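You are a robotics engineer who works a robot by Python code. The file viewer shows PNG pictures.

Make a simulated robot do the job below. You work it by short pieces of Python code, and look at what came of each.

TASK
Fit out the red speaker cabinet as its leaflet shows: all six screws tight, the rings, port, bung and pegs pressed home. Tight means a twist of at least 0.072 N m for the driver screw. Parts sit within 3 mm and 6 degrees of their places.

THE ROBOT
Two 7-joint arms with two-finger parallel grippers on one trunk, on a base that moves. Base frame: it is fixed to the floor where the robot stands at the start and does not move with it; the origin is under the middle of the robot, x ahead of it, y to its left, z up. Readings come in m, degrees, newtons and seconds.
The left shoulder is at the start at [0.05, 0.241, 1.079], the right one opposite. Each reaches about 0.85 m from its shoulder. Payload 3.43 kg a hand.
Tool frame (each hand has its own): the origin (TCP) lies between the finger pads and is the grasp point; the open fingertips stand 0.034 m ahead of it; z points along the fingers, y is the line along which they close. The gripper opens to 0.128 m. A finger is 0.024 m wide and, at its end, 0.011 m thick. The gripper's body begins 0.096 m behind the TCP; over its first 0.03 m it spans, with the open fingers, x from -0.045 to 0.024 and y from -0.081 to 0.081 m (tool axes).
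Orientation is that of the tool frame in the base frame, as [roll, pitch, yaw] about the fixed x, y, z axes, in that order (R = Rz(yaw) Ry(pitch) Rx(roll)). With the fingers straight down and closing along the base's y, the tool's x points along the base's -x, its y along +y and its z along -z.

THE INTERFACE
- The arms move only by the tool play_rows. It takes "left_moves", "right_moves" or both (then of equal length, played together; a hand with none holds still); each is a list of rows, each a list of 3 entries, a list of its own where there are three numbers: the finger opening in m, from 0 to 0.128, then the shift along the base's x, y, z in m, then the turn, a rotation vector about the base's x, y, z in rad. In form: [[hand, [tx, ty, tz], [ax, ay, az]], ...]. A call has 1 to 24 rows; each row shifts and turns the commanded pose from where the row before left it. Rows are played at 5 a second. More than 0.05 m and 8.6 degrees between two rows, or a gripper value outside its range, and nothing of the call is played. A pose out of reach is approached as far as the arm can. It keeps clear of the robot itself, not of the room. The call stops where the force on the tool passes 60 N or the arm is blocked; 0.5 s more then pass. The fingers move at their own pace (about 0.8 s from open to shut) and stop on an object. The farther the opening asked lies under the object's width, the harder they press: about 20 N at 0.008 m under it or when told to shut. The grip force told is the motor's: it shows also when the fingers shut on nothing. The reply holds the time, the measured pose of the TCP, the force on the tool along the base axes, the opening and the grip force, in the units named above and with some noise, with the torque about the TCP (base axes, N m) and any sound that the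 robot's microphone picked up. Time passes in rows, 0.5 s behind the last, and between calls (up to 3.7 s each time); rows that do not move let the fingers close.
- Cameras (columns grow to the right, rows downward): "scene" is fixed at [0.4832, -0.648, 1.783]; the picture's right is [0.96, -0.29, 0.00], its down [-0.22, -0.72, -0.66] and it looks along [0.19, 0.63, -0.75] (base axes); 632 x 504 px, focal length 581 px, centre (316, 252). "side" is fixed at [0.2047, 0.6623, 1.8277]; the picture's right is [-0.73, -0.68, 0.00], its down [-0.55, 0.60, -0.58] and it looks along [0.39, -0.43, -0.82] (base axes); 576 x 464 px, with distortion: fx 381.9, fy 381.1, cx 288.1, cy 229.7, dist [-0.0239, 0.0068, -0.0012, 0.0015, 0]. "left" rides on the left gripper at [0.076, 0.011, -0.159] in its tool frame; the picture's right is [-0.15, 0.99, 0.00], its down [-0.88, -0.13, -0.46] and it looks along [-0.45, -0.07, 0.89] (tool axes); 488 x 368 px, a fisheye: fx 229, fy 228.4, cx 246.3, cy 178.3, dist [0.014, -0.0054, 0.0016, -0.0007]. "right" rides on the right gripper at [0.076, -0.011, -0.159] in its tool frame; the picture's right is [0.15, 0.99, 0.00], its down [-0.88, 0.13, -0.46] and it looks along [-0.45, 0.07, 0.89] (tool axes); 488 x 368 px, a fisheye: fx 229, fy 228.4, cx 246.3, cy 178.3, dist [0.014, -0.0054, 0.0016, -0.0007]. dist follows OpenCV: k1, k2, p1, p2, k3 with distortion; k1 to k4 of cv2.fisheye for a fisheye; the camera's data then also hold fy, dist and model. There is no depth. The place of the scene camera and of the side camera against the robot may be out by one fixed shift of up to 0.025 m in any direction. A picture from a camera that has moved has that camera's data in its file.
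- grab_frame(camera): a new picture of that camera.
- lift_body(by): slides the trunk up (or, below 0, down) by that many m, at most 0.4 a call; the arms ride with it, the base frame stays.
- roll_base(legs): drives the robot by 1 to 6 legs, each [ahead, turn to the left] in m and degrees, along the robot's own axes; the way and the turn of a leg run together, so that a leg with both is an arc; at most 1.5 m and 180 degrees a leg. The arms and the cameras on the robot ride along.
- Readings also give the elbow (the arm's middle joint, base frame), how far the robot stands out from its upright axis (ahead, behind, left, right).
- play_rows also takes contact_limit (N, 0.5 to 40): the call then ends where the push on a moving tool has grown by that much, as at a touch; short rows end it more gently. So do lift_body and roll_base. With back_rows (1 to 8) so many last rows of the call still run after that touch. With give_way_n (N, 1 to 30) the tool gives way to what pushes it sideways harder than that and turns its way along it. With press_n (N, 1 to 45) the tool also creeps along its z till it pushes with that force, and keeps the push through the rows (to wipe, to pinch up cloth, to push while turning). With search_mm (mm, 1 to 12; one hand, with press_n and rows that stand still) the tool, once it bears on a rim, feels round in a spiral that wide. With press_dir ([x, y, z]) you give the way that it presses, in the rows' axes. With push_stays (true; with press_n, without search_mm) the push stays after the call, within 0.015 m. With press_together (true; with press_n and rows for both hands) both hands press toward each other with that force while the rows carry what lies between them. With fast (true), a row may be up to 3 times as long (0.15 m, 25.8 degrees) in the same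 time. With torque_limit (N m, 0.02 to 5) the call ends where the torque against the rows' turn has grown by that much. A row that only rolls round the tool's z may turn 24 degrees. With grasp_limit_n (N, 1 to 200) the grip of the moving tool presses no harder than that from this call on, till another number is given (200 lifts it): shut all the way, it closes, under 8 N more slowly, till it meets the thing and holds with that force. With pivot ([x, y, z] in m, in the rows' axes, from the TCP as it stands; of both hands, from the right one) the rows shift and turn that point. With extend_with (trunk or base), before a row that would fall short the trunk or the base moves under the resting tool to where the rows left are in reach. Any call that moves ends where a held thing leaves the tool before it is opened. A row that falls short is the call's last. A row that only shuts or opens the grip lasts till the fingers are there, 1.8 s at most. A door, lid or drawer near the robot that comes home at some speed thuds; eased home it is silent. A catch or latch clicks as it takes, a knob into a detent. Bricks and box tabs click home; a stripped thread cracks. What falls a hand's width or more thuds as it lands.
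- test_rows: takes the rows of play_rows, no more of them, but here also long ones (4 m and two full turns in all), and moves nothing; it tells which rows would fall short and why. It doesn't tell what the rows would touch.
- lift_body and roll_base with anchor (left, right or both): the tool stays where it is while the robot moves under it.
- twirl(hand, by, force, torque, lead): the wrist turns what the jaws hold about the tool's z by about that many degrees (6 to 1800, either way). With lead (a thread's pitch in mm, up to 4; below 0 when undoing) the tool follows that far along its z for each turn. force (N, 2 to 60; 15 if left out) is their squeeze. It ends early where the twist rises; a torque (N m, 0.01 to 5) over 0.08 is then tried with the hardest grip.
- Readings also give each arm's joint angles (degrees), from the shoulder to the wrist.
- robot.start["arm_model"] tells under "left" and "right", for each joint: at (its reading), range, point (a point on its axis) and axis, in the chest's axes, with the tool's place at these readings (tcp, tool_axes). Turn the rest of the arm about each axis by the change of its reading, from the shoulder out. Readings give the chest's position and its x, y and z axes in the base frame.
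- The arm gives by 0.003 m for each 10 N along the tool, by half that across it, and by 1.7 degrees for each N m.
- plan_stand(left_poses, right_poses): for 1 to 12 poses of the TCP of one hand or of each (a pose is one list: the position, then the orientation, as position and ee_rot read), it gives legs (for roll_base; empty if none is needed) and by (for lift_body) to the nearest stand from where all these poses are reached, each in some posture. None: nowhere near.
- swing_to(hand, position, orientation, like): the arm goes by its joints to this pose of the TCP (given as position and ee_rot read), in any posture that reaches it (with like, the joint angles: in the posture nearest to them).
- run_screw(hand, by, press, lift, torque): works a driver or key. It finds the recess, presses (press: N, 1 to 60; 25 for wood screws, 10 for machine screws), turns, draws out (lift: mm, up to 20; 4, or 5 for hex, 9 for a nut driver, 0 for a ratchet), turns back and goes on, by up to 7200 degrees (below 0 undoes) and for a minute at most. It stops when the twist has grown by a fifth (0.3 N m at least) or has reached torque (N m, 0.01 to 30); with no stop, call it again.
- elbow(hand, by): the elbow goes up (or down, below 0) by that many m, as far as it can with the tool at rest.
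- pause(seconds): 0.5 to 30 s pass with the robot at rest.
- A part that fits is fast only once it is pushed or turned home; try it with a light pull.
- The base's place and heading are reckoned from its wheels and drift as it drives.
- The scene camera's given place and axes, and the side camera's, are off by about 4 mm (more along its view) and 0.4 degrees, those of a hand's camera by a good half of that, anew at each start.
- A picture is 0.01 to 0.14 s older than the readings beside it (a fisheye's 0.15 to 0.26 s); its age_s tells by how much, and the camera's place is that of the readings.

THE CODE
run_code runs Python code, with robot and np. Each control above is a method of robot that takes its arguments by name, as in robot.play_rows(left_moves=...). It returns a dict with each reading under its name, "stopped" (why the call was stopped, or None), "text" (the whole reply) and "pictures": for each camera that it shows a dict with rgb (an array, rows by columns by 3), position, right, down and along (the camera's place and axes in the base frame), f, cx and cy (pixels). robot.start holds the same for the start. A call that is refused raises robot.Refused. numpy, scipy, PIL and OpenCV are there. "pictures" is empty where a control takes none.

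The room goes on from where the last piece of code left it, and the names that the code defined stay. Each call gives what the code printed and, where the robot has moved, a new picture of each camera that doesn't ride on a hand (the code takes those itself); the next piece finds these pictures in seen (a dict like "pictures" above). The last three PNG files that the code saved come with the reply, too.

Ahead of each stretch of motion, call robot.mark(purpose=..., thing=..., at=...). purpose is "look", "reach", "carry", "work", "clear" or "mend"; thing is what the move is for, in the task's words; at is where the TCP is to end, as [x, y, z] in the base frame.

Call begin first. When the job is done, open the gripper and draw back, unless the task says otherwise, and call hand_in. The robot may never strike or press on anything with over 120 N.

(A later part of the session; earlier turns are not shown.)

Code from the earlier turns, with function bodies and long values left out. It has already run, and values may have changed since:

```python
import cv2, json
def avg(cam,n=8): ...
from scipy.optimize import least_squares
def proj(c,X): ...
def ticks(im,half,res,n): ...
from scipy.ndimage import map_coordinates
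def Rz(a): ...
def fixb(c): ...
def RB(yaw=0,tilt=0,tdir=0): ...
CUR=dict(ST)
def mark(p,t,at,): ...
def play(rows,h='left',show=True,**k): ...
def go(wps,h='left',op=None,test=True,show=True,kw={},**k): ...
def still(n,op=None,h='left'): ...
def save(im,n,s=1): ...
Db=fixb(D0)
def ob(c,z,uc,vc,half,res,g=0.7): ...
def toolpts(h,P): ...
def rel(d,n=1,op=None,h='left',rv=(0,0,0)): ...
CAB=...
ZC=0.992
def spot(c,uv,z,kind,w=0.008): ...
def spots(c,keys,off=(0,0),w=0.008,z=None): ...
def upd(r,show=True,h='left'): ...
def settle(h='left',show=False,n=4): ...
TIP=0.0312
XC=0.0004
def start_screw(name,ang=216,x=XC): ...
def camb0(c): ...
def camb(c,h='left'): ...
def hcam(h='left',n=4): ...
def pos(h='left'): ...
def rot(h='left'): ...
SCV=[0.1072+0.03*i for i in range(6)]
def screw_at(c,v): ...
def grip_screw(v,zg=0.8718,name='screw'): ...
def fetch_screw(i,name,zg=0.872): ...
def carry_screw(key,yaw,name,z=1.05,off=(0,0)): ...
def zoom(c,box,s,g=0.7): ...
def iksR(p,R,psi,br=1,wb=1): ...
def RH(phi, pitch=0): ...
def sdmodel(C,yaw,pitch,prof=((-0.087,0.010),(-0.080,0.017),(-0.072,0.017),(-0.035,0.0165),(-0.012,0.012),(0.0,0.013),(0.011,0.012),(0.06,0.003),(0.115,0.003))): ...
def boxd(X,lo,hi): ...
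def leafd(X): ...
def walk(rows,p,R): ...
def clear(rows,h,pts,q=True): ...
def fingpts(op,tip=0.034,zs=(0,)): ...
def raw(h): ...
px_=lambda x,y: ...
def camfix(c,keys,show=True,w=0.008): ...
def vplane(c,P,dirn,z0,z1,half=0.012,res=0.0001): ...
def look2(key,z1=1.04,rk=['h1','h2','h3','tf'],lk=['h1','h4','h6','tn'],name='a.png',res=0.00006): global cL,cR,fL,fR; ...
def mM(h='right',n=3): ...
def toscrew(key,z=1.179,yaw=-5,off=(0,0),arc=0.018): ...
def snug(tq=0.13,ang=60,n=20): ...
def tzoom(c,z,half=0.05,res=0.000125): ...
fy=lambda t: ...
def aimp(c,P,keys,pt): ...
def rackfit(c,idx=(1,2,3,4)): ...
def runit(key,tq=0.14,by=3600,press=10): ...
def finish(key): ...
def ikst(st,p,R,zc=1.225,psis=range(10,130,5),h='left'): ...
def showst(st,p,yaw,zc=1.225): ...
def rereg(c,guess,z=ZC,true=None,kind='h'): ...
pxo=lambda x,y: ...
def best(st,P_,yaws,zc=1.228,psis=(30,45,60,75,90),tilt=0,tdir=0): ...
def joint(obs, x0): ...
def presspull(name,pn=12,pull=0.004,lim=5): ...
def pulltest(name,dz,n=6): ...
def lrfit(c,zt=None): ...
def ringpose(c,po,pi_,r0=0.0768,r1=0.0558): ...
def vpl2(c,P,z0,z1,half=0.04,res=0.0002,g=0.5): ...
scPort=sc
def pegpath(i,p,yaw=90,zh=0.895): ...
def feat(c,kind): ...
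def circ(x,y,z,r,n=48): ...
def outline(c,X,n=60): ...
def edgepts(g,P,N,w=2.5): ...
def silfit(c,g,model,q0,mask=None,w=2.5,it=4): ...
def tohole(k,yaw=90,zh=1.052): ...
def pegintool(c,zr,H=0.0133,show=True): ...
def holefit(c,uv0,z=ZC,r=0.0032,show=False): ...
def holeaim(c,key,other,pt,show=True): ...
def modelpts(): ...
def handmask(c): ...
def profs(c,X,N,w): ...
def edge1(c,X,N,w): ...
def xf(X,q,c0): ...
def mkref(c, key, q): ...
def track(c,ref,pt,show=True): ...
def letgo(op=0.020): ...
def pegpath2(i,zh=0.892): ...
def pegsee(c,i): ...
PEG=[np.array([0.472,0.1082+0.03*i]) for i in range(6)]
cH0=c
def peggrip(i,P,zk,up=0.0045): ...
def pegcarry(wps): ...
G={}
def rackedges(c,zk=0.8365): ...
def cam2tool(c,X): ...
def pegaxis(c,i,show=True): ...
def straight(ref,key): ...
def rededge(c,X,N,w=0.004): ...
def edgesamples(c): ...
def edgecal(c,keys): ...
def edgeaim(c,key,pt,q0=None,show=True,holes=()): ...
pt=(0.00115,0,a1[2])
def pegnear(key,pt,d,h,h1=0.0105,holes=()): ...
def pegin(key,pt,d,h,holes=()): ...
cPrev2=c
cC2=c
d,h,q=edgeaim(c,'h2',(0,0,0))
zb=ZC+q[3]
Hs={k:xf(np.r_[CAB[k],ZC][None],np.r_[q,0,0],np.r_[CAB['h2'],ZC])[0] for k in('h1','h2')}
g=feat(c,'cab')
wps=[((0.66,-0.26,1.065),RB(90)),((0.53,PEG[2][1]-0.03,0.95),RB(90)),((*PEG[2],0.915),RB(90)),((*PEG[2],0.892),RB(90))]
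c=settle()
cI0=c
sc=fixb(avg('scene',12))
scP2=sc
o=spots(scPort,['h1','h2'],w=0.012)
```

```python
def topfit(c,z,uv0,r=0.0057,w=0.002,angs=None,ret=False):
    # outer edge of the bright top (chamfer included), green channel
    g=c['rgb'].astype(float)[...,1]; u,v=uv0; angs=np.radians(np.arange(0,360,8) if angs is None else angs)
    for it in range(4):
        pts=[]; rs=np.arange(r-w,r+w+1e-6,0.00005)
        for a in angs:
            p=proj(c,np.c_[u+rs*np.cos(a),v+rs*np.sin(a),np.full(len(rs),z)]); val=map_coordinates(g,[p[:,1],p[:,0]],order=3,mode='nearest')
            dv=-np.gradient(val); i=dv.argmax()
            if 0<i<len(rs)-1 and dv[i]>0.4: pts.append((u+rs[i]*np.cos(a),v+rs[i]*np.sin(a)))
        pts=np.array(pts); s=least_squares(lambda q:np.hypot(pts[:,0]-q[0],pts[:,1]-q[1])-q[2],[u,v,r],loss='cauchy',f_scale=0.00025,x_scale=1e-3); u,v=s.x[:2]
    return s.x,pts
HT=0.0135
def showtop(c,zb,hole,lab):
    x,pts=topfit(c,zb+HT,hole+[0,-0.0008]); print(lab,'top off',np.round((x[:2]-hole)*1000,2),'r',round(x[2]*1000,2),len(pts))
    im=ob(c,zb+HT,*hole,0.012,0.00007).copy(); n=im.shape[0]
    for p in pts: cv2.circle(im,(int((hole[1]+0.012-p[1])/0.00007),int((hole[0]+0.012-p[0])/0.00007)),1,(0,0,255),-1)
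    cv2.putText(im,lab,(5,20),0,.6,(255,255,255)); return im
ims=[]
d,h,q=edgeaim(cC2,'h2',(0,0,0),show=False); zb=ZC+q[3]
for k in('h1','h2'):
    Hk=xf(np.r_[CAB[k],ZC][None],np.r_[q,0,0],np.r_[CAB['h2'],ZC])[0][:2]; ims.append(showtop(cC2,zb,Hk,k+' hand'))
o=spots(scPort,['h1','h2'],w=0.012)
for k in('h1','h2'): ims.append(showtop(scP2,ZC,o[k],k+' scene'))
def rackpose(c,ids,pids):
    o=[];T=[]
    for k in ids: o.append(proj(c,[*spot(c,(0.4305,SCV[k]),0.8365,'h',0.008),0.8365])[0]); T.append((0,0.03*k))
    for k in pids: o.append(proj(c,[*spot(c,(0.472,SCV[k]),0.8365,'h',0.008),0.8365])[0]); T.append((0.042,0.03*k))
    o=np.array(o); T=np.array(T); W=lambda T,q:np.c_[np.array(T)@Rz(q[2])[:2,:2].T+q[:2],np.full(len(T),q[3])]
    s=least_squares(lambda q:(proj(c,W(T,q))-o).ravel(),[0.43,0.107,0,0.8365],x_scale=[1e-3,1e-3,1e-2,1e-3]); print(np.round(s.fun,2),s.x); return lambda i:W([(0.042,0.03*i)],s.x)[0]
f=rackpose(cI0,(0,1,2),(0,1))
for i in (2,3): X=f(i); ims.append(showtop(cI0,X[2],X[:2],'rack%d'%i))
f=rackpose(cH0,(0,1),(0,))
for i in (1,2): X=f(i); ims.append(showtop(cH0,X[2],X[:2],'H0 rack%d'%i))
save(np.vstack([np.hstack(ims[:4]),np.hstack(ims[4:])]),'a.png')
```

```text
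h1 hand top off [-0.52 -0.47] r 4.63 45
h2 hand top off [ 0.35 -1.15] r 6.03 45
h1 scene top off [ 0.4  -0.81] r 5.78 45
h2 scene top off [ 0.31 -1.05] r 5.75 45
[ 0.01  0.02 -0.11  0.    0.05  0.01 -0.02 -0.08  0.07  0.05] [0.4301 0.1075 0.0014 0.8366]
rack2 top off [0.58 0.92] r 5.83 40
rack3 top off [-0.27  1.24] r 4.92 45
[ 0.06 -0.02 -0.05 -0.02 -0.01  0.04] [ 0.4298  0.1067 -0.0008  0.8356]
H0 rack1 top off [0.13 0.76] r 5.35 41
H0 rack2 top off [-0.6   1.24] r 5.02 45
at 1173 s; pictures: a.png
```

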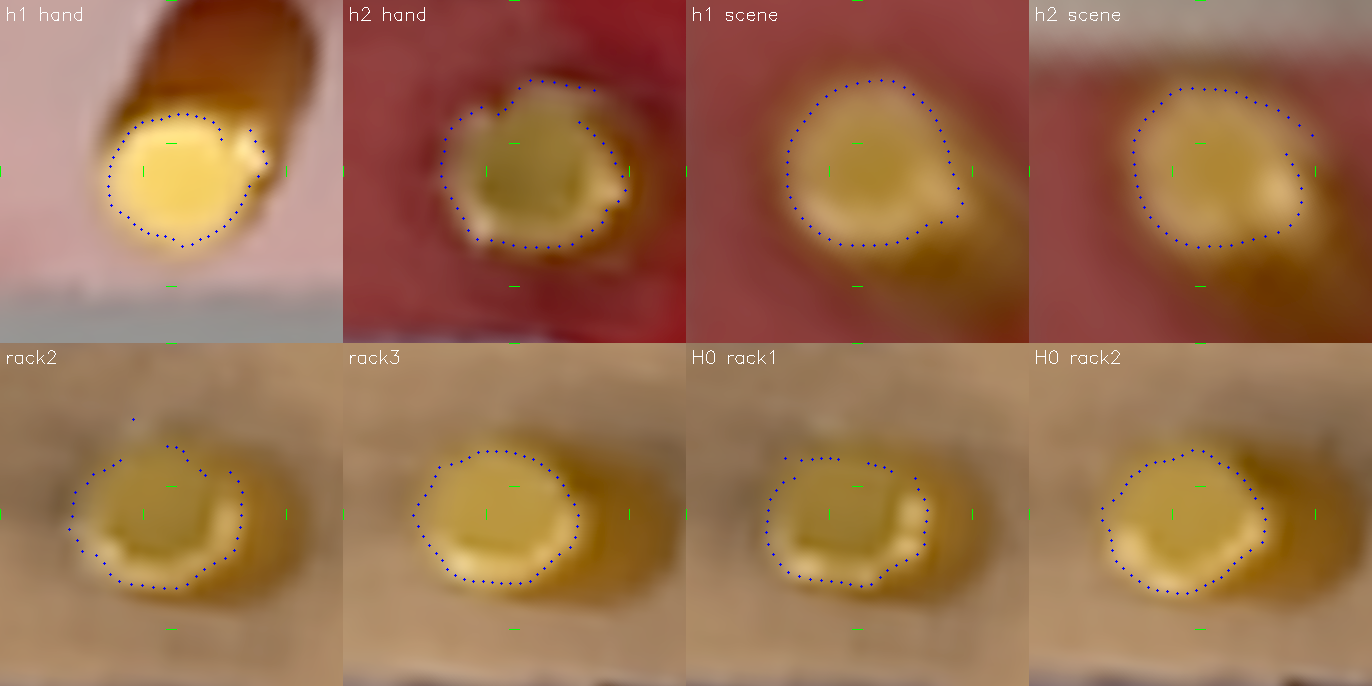

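```python
cr=hcam('right',6); save(zoom(cr,(0,0,488,368),2.2),'a.png'); print(cr['position'],pos('right'))
sd=fixb(avg('side',12)); sdP2=sd; print(sd['position'])
save(zoom(sd,(292,125,360,165),18),'b.png')
ims=[]
for k in('h1','h2'):
    ims.append(np.vstack([ob(Db,ZC,*CAB[k],0.03,0.0001),ob(sd,ZC,*CAB[k],0.03,0.0001)]))
save(np.hstack(ims),'c.png')
```

```text
[ 0.2672 -0.7641  1.2192] [ 0.3332 -0.8026  1.06  ]
[0.4224 0.5307 1.8217]
at 1173 s; pictures: a.png, b.png, c.png
```

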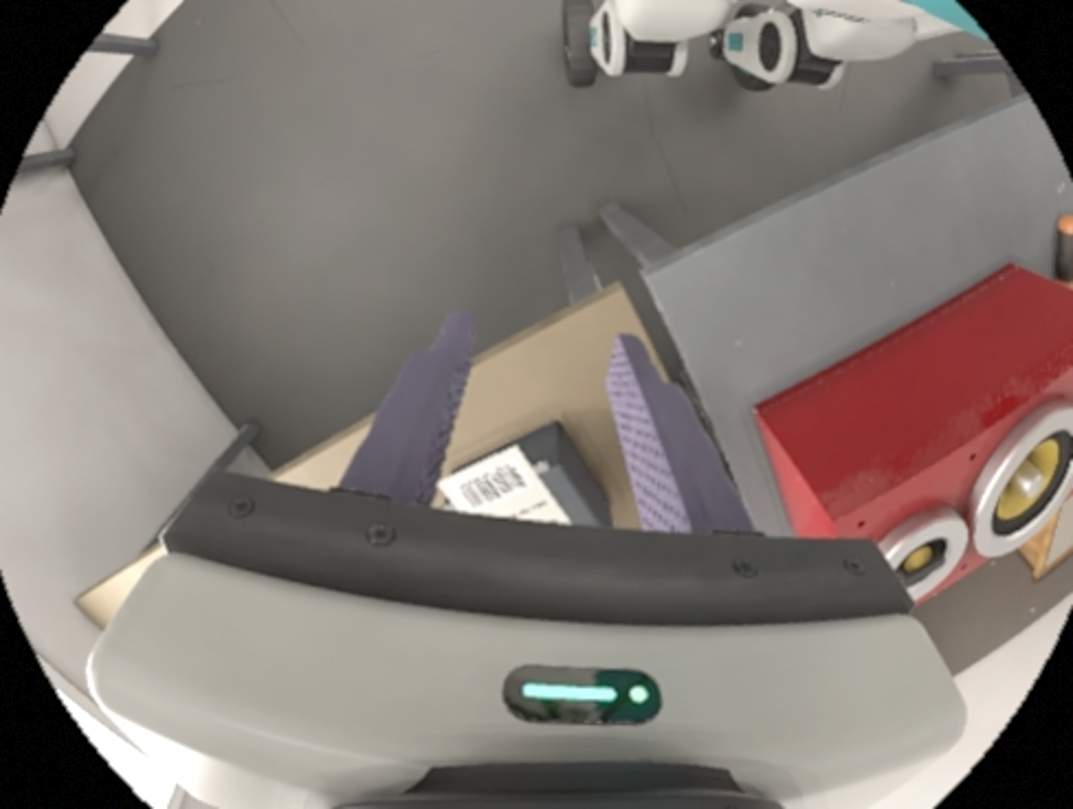

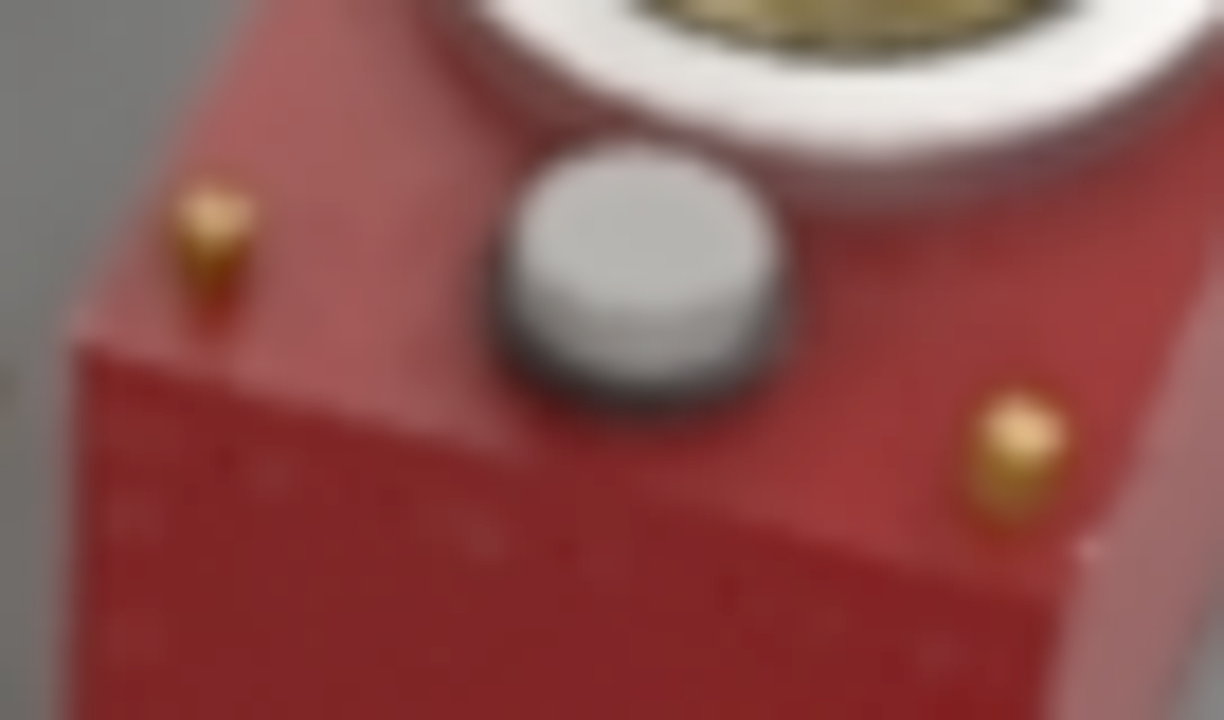

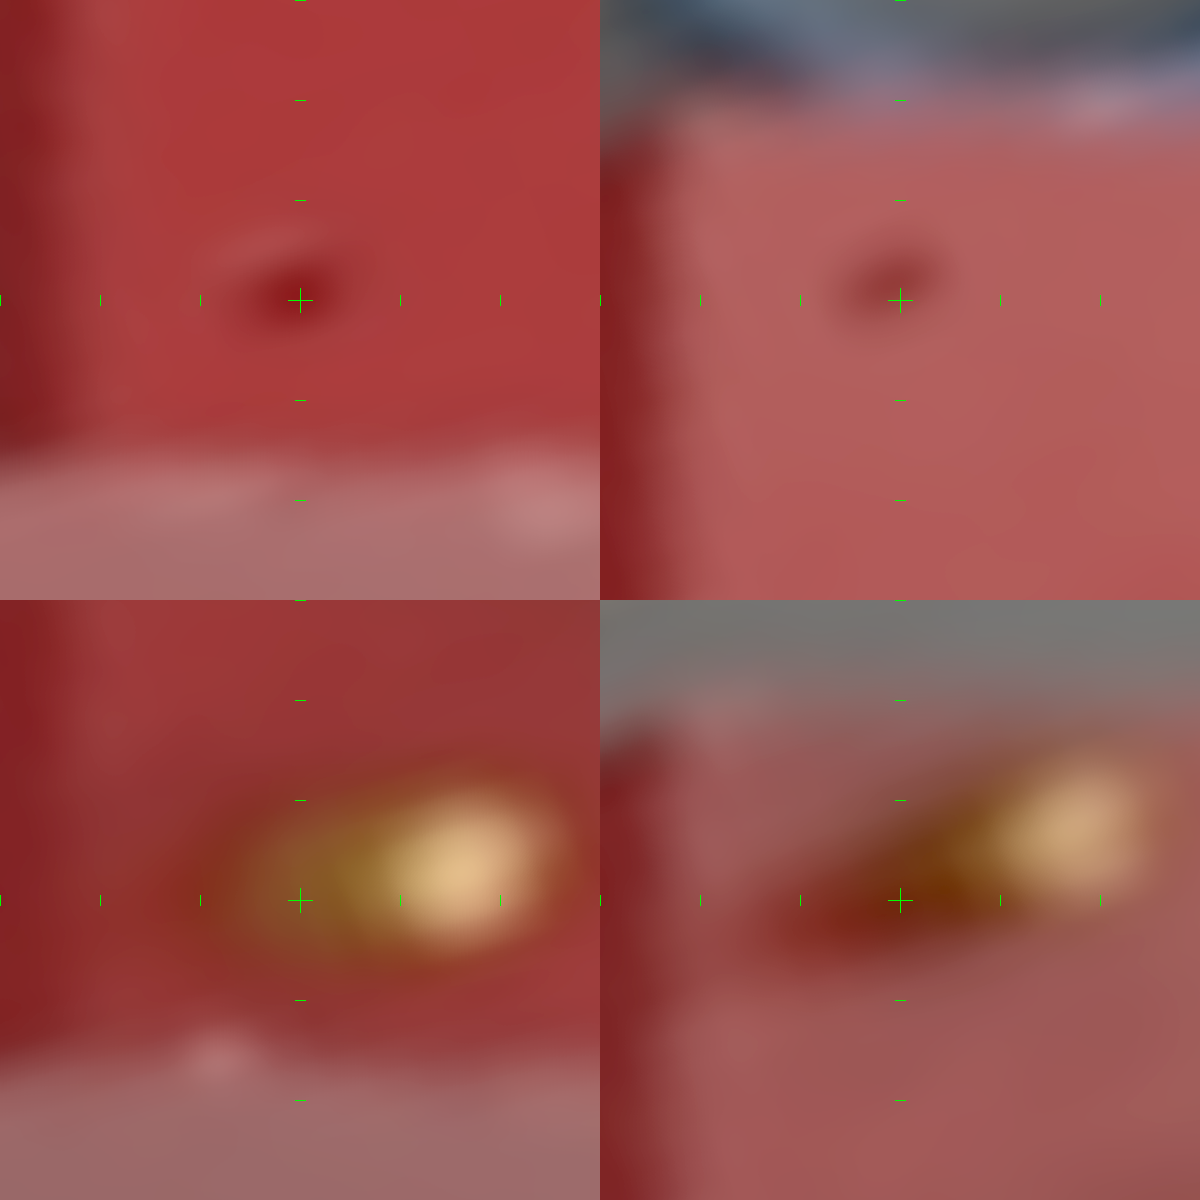

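```python
X=rackpose(cI0,(0,1,2),(0,1))(2)
def peggrip(i,X,up=0.005):
    T=X+[0,XC,TIP+up]; mark('reach','pegs',T)
    r=go([(T+[0,0,0.008],RB(90)),(T,RB(90))],op=0.018,vmax=0.008,blend=0.003,kw=dict(contact_limit=3),show=False)
    if r is None or r['stopped']: print('stopped'); return None
    c=hcam('left',6); ids=tuple(range(max(0,i-3),min(6,i+2))); pids=tuple(range(max(0,i-3),i))
    a=cam2tool(c,rackpose(c,ids,pids)(i)); print('peg in tool',np.round(a*1000,2))
    if np.hypot(a[0],a[1])>0.0028: print('off'); return None
    dd=rot().apply([a[0]-XC,a[1],0]); dd[2]=0
    r=play(rel(dd,1,op=0.015)+still(3,op=0.002))
    c=hcam('left',6); a=cam2tool(c,rackpose(c,ids,pids)(i)); print('peg in tool',np.round(a*1000,2))
    G['grip%d'%i]=c; return a
a=peggrip(2,X)
if a is not None and CUR['left_opening']>0.008:
    p=pos(); H=np.array(CAB['h3'])+[-0.001,0.0008]
    wps=[((p[0],p[1],0.925),RB(90)),((0.53,p[1]-0.06,0.965),RB(90)),((0.60,-0.25,1.085),RB(90)),((0.585,-0.45,1.088),RB(75)),((*H,1.085),RB(60)),((*H,ZC+a[2]+0.031),RB(60))]
    r=pegcarry(wps)
    c=settle(n=6); cI1=c; cr=hcam('right',8)
    save(zoom(c,(0,0,488,368),2),'b.png'); save(np.hstack([tzoom(G['grip2'],a[2],0.02,0.00006),tzoom(c,a[2],0.02,0.00006)]),'a.png')
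    uv=proj(cr,[[*CAB['h3'],ZC+0.03]])[0].astype(int); sc=fixb(avg('scene',8)); uv2=proj(sc,[[*CAB['h3'],ZC+0.03]])[0].astype(int)
    save(np.hstack([zoom(cr,(uv[0]-25,uv[1]-25,uv[0]+25,uv[1]+25),14),zoom(sc,(uv2[0]-25,uv2[1]-25,uv2[0]+25,uv2[1]+25),14)]),'c.png')
```

```text
[ 0.01  0.02 -0.11  0.    0.05  0.01 -0.02 -0.08  0.07  0.05] [0.4301 0.1075 0.0014 0.8366]
[ 0.01  0.    0.05  0.03 -0.02  0.05  0.01 -0.08 -0.03 -0.   -0.03 -0.01] [0.4294 0.1072 0.0039 0.8364]
peg in tool [ 0.17 -0.03 36.88]
t 1176.2 stop: None | p [0.4716 0.1683 0.8719] rpy [ 0.3  0.  89.4] open 0.0116 grip 20.0 F [-0.4  0.4  0.4] M [0.022 0.002 0.01 ] 
   q [80.0, 139.2, -112.5, 101.3, -87.7, 60.4, -105.4] elb [0.23 0.08 1.26] chest [ 0.1862 -0.4061  1.2259]
   * left_mean force : [-0.33, -0.02, -0.04]
   * right_mean force : [0.13, 0.04, -0.23]
   * left joints allow a turn about the tool's z of : [60.0, -280.0]
   * stops so far : 1
[ 0.05 -0.03  0.05 -0.04 -0.04  0.11 -0.02 -0.09 -0.07  0.05  0.03 -0.02] [ 0.4295  0.108  -0.0008  0.8358]
peg in tool [ 0.33 -0.15 36.18]
t 1181.8 stop: None | p [ 0.574  -0.5652  1.0609] rpy [-0.6  0.1 60.4] open 0.0116 grip 20.0 F [ 0.5  0.9 -0.2] M [ 0.015 -0.016  0.02 ] 
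   q [93.8, 16.5, -82.0, 97.4, -85.8, 98.4, -13.1] elb [ 0.64 -0.28  1.25] chest [ 0.186  -0.4044  1.2264]
   * left joints allow a turn about the tool's z of : [150.0, -220.0]
   * stops so far : 1
at 1182 s; pictures: scene, side, b.png, a.png, c.png
```

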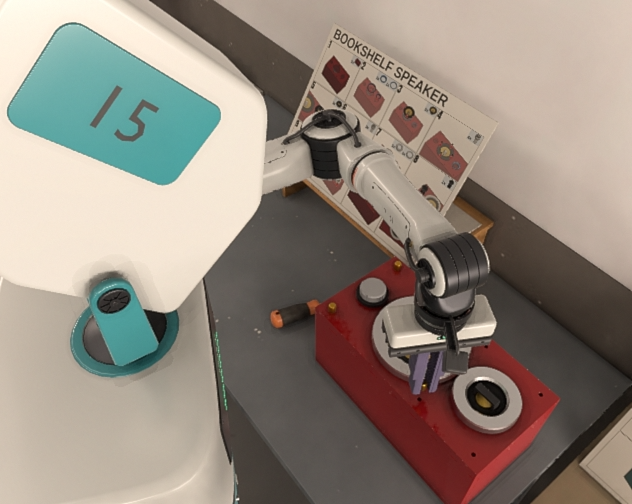

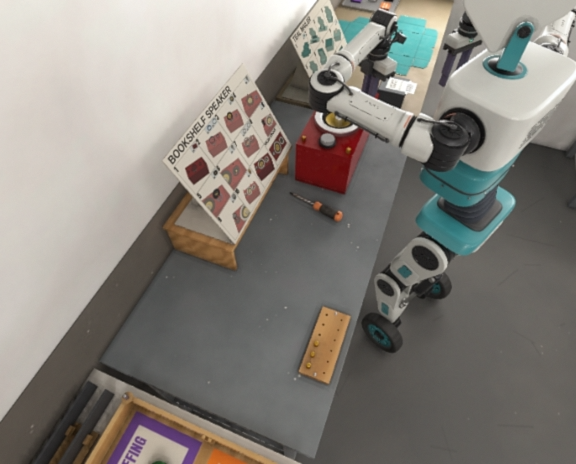

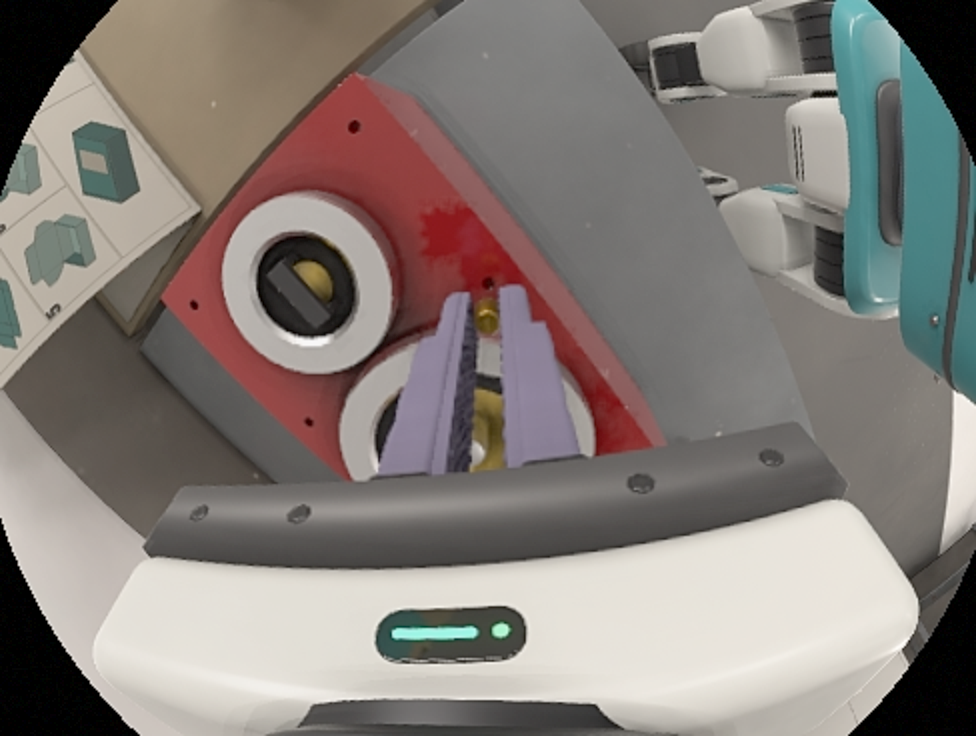

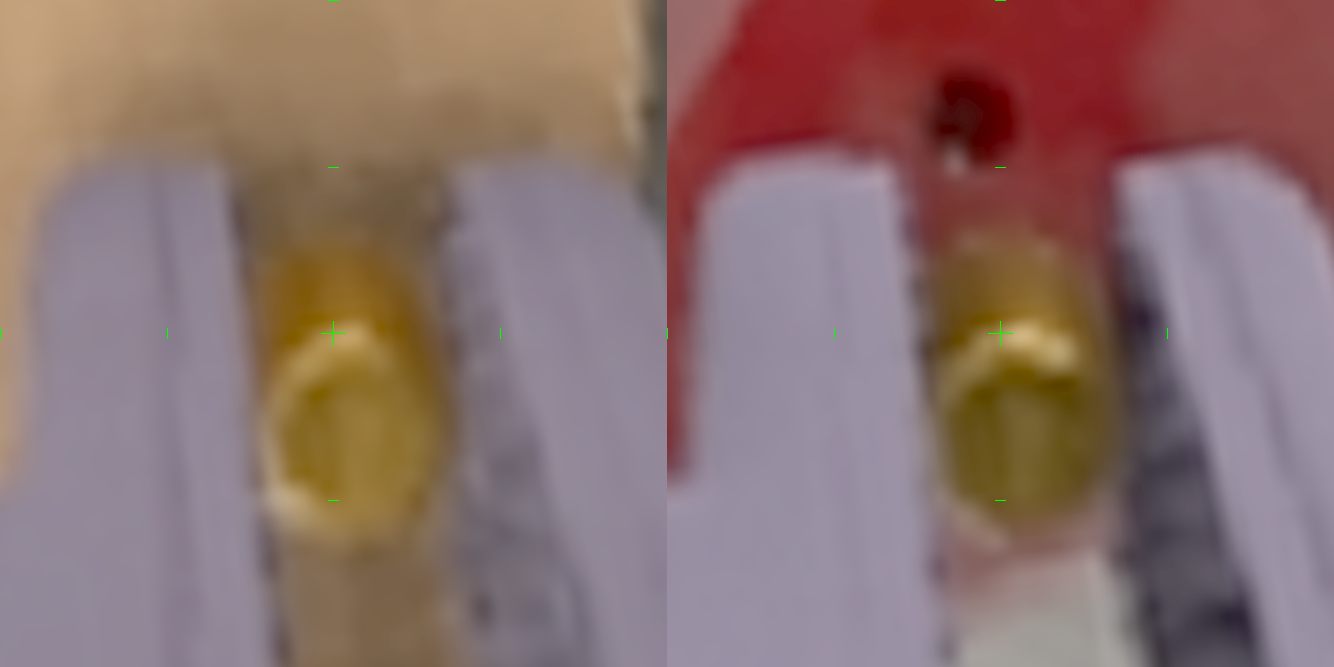

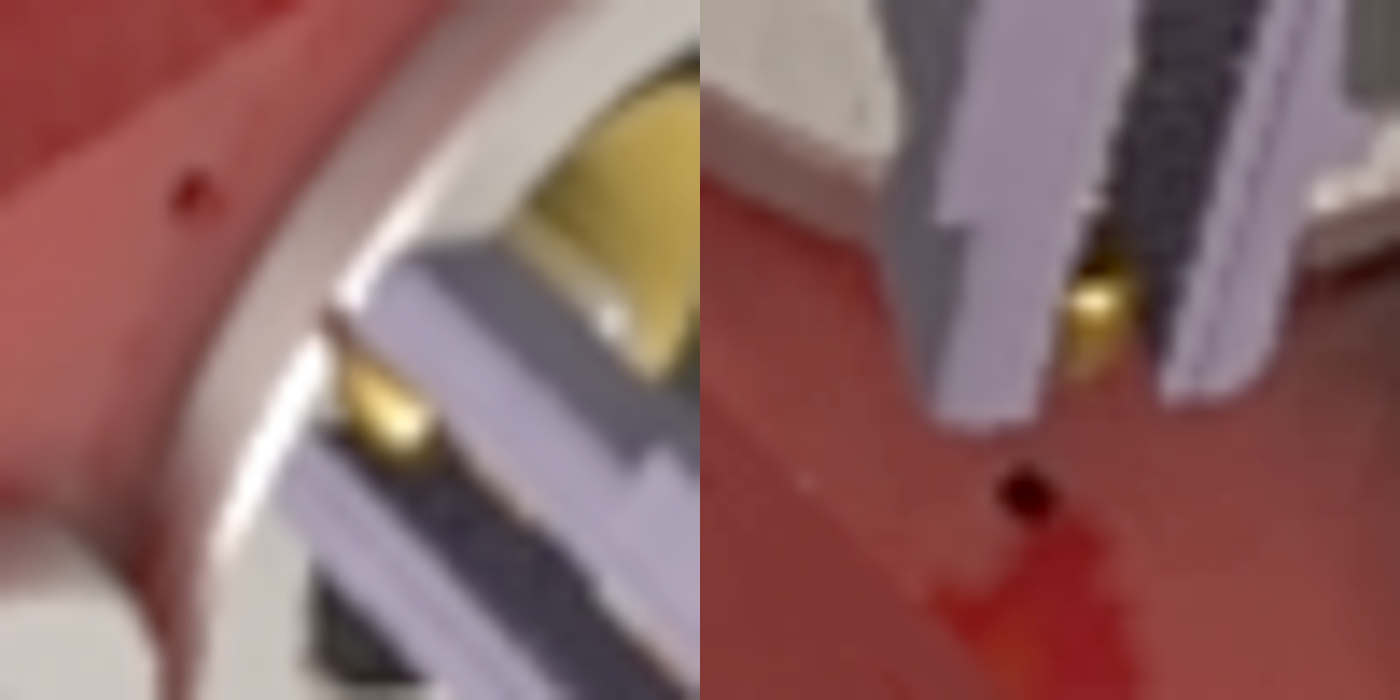

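```python
cr=hcam('right',16); sc=fixb(avg('scene',16))
t=toolpts('left',a); print(t)
def vcut(c,X,half=0.025,res=0.00008):
    e=np.array(X)-c['position']; e[2]=0; e/=np.linalg.norm(e); s=np.array([e[1],-e[0],0]); n=int(2*half/res)
    yy,xx=np.mgrid[:n,:n]; P=np.array(X)+((xx-n/2)*res)[...,None]*s+((n/2-yy)*res)[...,None]*np.array([0,0,1.]); uv=proj(c,P.reshape(-1,3)).reshape(n,n,2).astype(np.float32)
    return cv2.remap(c['rgb'],uv[...,0],uv[...,1],cv2.INTER_CUBIC)
hr=spot(cr,CAB['h3'],ZC,'h',0.02); hs=spot(sc,CAB['h3'],ZC,'h',0.01); print(hr,hs)
ims=[ticks(vcut(cr,np.r_[hr,ZC+0.03]),0.025,0.00008,1),ticks(vcut(sc,np.r_[hs,ZC+0.03]),0.025,0.00008,1)]
save(np.hstack(ims),'a.png')
c=hcam('left',8); pt=(a[0],0,a[2])
d,h,q=holeaim(c,'h3',['h4','h5','h6'],pt); d2,h2,q2=edgeaim(c,'h3',pt,holes=('h4','h5','h6')); pegintool(c,a[2]); pegintool(G['grip2'],a[2])
```

```text
[ 0.574  -0.5658  1.0249]
[ 0.5676 -0.5712] [ 0.5737 -0.5672]
hole [ 573.07 -567.92    3.11] 36
hole [ 721.54 -567.75    2.99] 36
hole [ 573.44 -674.18    3.16] 36
hole [ 721.9  -673.76    3.06] 36
q [-0.66 -1.11  0.17  2.08] aim [-1.25 -2.66] over baffle 30.9
edges {'u0': 0, 'u1': 74, 'v0': 0, 'v1': 65} res 0.03 q [-0.42 -1.05  0.11  2.01] aim [-1.01 -2.61] over baffle 30.9
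peg in tool [-0.12 -0.77  5.29] 0.18 60
peg in tool [-0.19 -0.58  5.37] 0.13 60
at 1182 s; pictures: a.png
```

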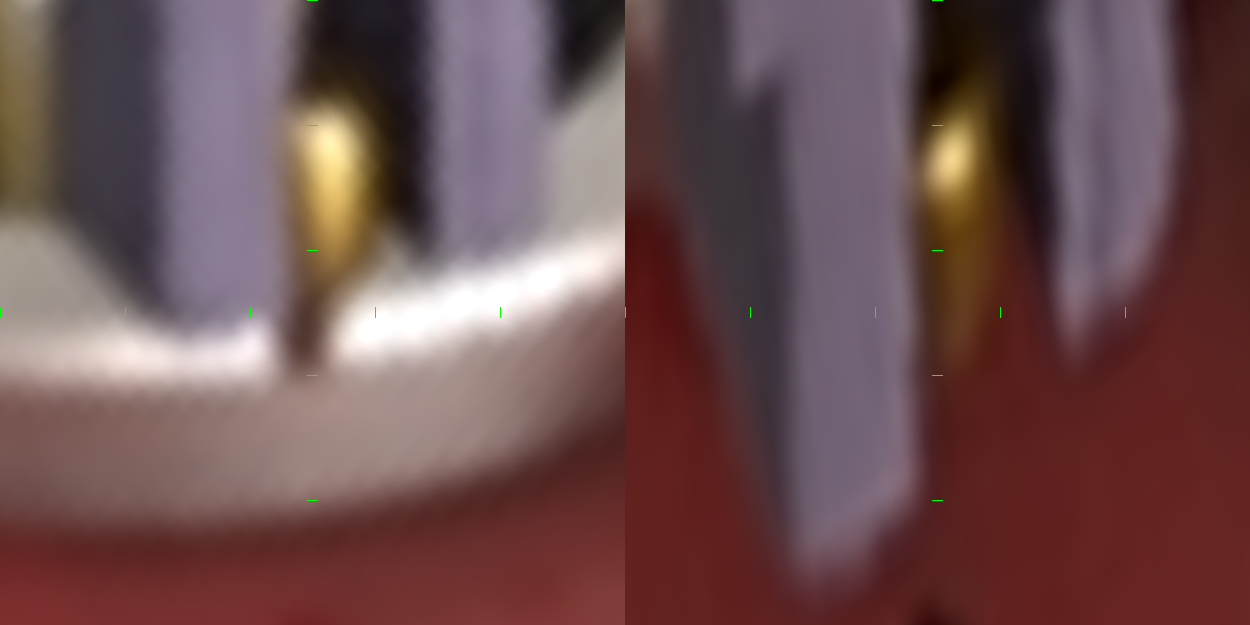

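```python
pt=(0.0006,-0.00005,a[2]); HO=('h4','h5','h6')
d,h,q=holeaim(c,'h3',list(HO),pt,show=False); d2,h2,q2=edgeaim(c,'h3',pt,holes=HO); bias=d-d2; print('bias',bias*1000)
d,h,q,c=pegnear('h3',pt,d,h,h1=0.0085,holes=HO)
print('with bias',np.round((d+bias)*1000,2))
save(tzoom(c,pt[2],0.02,0.00005),'a.png'); cI2=c
```

```text
q [-0.66 -1.11  0.17  2.08] aim [-1.16 -2.4 ] over baffle 30.9
edges {'u0': 0, 'u1': 74, 'v0': 0, 'v1': 65} res 0.03 q [-0.42 -1.05  0.11  2.01] aim [-0.92 -2.34] over baffle 30.9
bias [-0.2452 -0.0567]
t 1183.8 stop: None | p [ 0.5724 -0.5676  1.0367] rpy [-0.1 -0.  60.3] open 0.0116 grip 20.1 F [ 0.5  0.1 -0.1] M [-0.037  0.014  0.01 ] 
   q [91.6, 16.0, -83.6, 97.1, -87.7, 96.6, -13.2] elb [ 0.63 -0.28  1.24] chest [ 0.186  -0.4046  1.2264]
   * left joints allow a turn about the tool's z of : [150.0, -180.0]
   * stops so far : 1
edges {'u0': 0, 'u1': 62, 'v0': 0, 'v1': 35} res 0.05 q [-0.44  0.11 -0.07  1.04] aim [0.69 0.99] over baffle 7.8
with bias [0.45 0.93]
at 1184 s; pictures: scene, side, a.png
```

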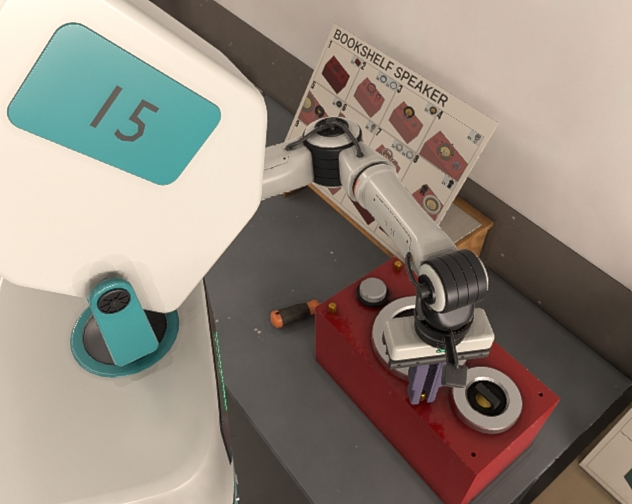

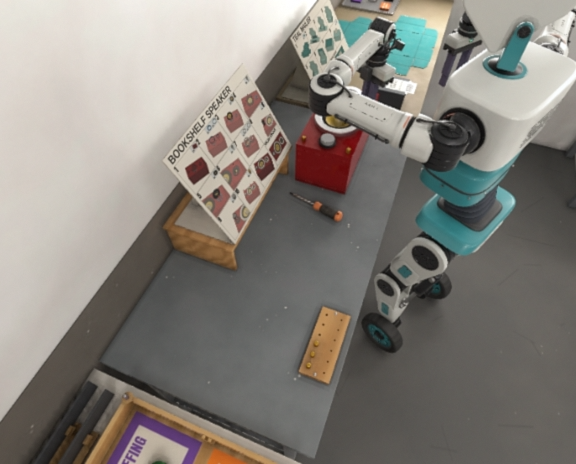

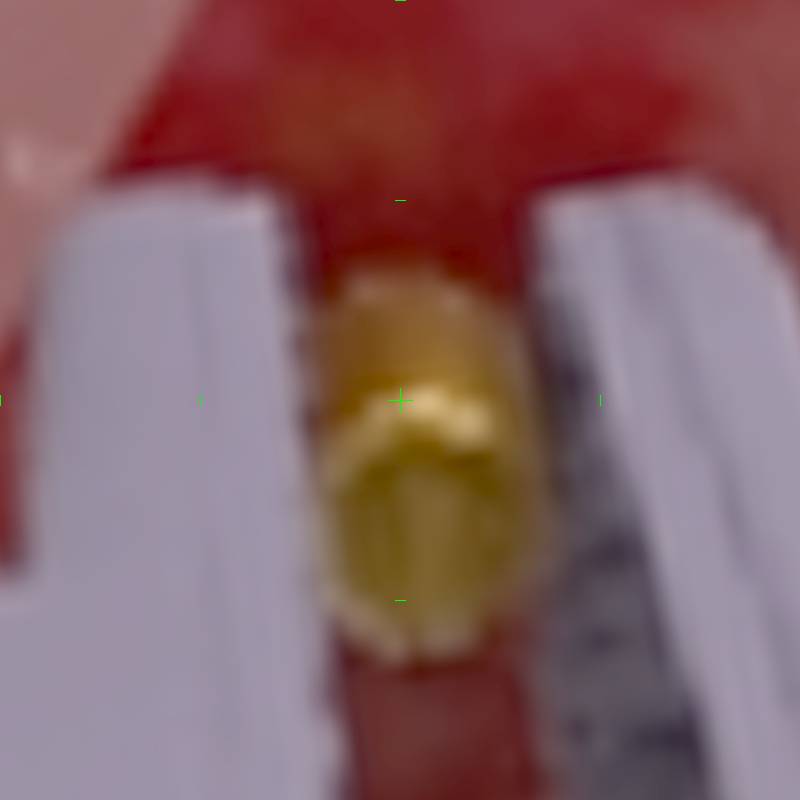

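```python
mark('carry','pegs',pos()+np.r_[d+bias,-h])
r=play(rel(np.r_[d+bias,-0.0003],1)+still(1)+rel((0,0,-0.0035),4),contact_limit=2)
c=hcam('left',8); d,h,q=edgeaim(c,'h3',pt,holes=HO); print('with bias',np.round((d+bias)*1000,2)); cI3=c
save(np.hstack([tzoom(cc,pt[2],0.016,0.00005) for cc in (cI2,c)]),'a.png')
```

```text
t 1185.8 stop: None | p [ 0.5723 -0.5672  1.0321] rpy [-0.1  0.  60.4] open 0.0116 grip 20.0 F [-0.3 -0.3  1.4] M [ 0.039  0.018 -0.01 ] 
   q [91.3, 16.3, -83.9, 97.4, -88.0, 96.3, -13.2] elb [ 0.64 -0.27  1.23] chest [ 0.1859 -0.4045  1.2264]
   * left joints allow a turn about the tool's z of : [150.0, -180.0]
   * stops so far : 1
edges {'u0': 0, 'u1': 62, 'v0': 0, 'v1': 35} res 0.04 q [-1.48 -0.85 -0.04 -0.75] aim [-0.25 -0.33] over baffle 4.6
with bias [-0.5  -0.39]
at 1186 s; pictures: scene, side, a.png
```

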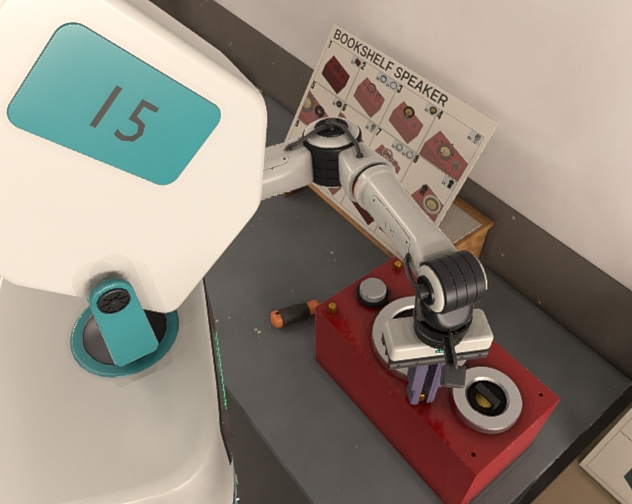

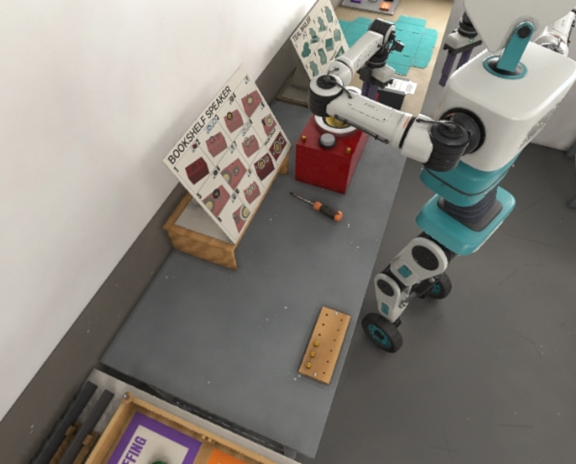

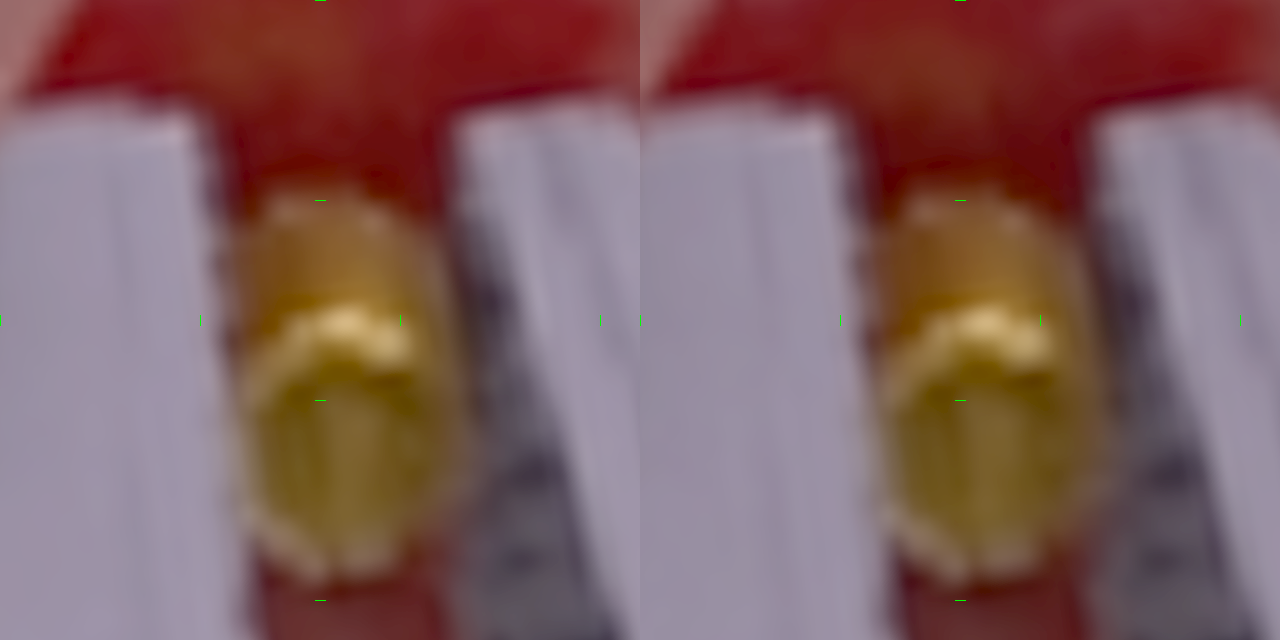

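```python
upd(robot.pause(seconds=1.0))
c=hcam('left',8); d,h,q=edgeaim(c,'h3',pt,holes=HO); print('with bias',np.round((d+bias)*1000,2))
cr=hcam('right',16); sc=fixb(avg('scene',12))
save(np.hstack([ticks(vcut(cr,np.r_[hr,ZC+0.01]),0.025,0.00008,1),ticks(vcut(sc,np.r_[hs,ZC+0.01]),0.025,0.00008,1)]),'a.png')
```

```text
t 1186.8 stop: None | p [ 0.5723 -0.5673  1.0319] rpy [-0.1  0.1 60.4] open 0.0116 grip 19.9 F [-0.8 -0.4  2.9] M [ 0.028 -0.011  0.02 ] 
   q [91.2, 16.3, -83.9, 97.4, -88.0, 96.3, -13.2] elb [ 0.64 -0.27  1.23] chest [ 0.1859 -0.4046  1.2264]
   * left_mean force : [0.02, -0.05, 1.58]
   * right_mean force : [-0.12, 0.15, -0.09]
   * stops so far : 1
edges {'u0': 0, 'u1': 62, 'v0': 0, 'v1': 35} res 0.03 q [-1.4  -0.83 -0.01 -0.41] aim [-0.2  -0.28] over baffle 4.2
with bias [-0.45 -0.33]
at 1187 s; pictures: scene, side, a.png
```

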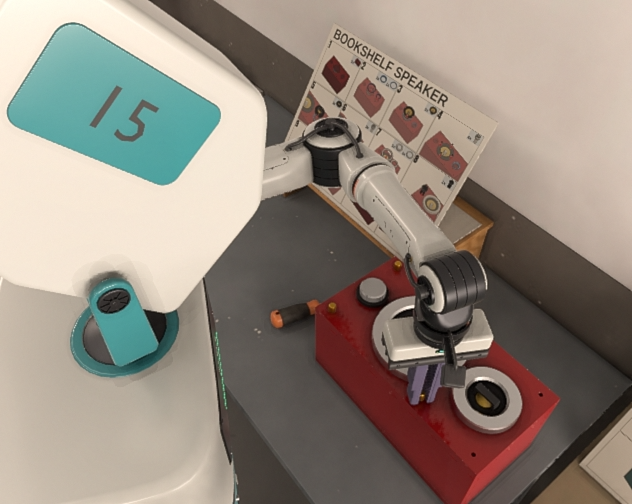

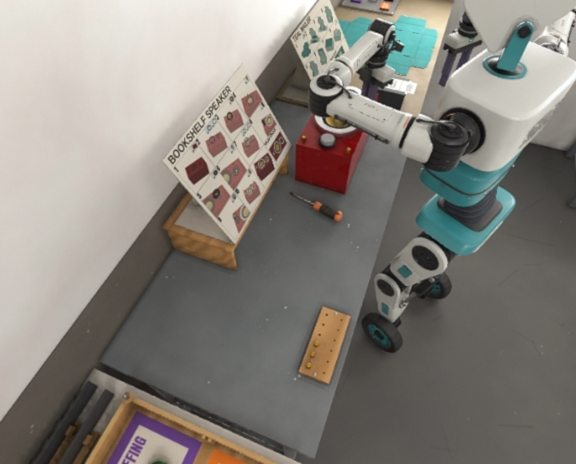

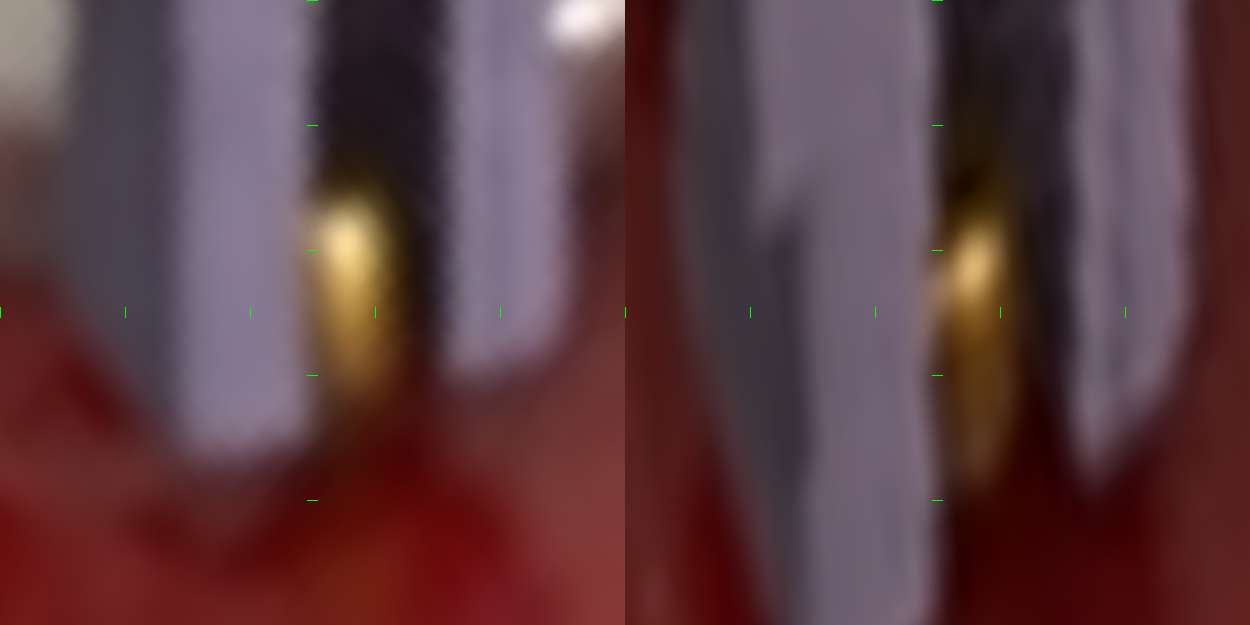

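```python
mark('carry','pegs',pos()+[-0.0005,-0.0004,-0.006])
r=play(rel((-0.00045,-0.00042,0.0003),1)+still(2)+rel((0,0,-0.007),10),contact_limit=2)
c=hcam('left',8); d,h,q=edgeaim(c,'h3',pt,holes=HO); print('with bias',np.round((d+bias)*1000,2)); cI4=c
save(np.hstack([tzoom(cc,pt[2],0.016,0.00005) for cc in (cI2,c)]),'a.png')
```

```text
t 1188.3 stop: stopped in row 5 (left hand): the force on the tool changed by as much as was asked; the commanded pose now lies on the row's line, as far along as the tool got | p [ 0.571  -0.5666  1.0334] rpy [ 0.  -0.1 60.5] open 0.0116 grip 20.3 F [2.6 1.6 0.7] M [ 0.08  -0.073 -0.01 ] 
   q [91.3, 16.2, -83.9, 97.3, -88.1, 96.3, -13.2] elb [ 0.64 -0.28  1.24] chest [ 0.1861 -0.4044  1.2263]
   * left joints allow a turn about the tool's z of : [150.0, -180.0]
   * stops so far : 1
   * stopped in row 5 (left hand) : the force on the tool changed by as much as was asked; the commanded pose now lies on the row's line, as far along as the tool got
edges {'u0': 0, 'u1': 61, 'v0': 0, 'v1': 35} res 0.04 q [-2.79  0.07  0.1   1.01] aim [-0.21 -0.2 ] over baffle 4.2
with bias [-0.46 -0.26]
at 1188 s; pictures: scene, side, a.png
```

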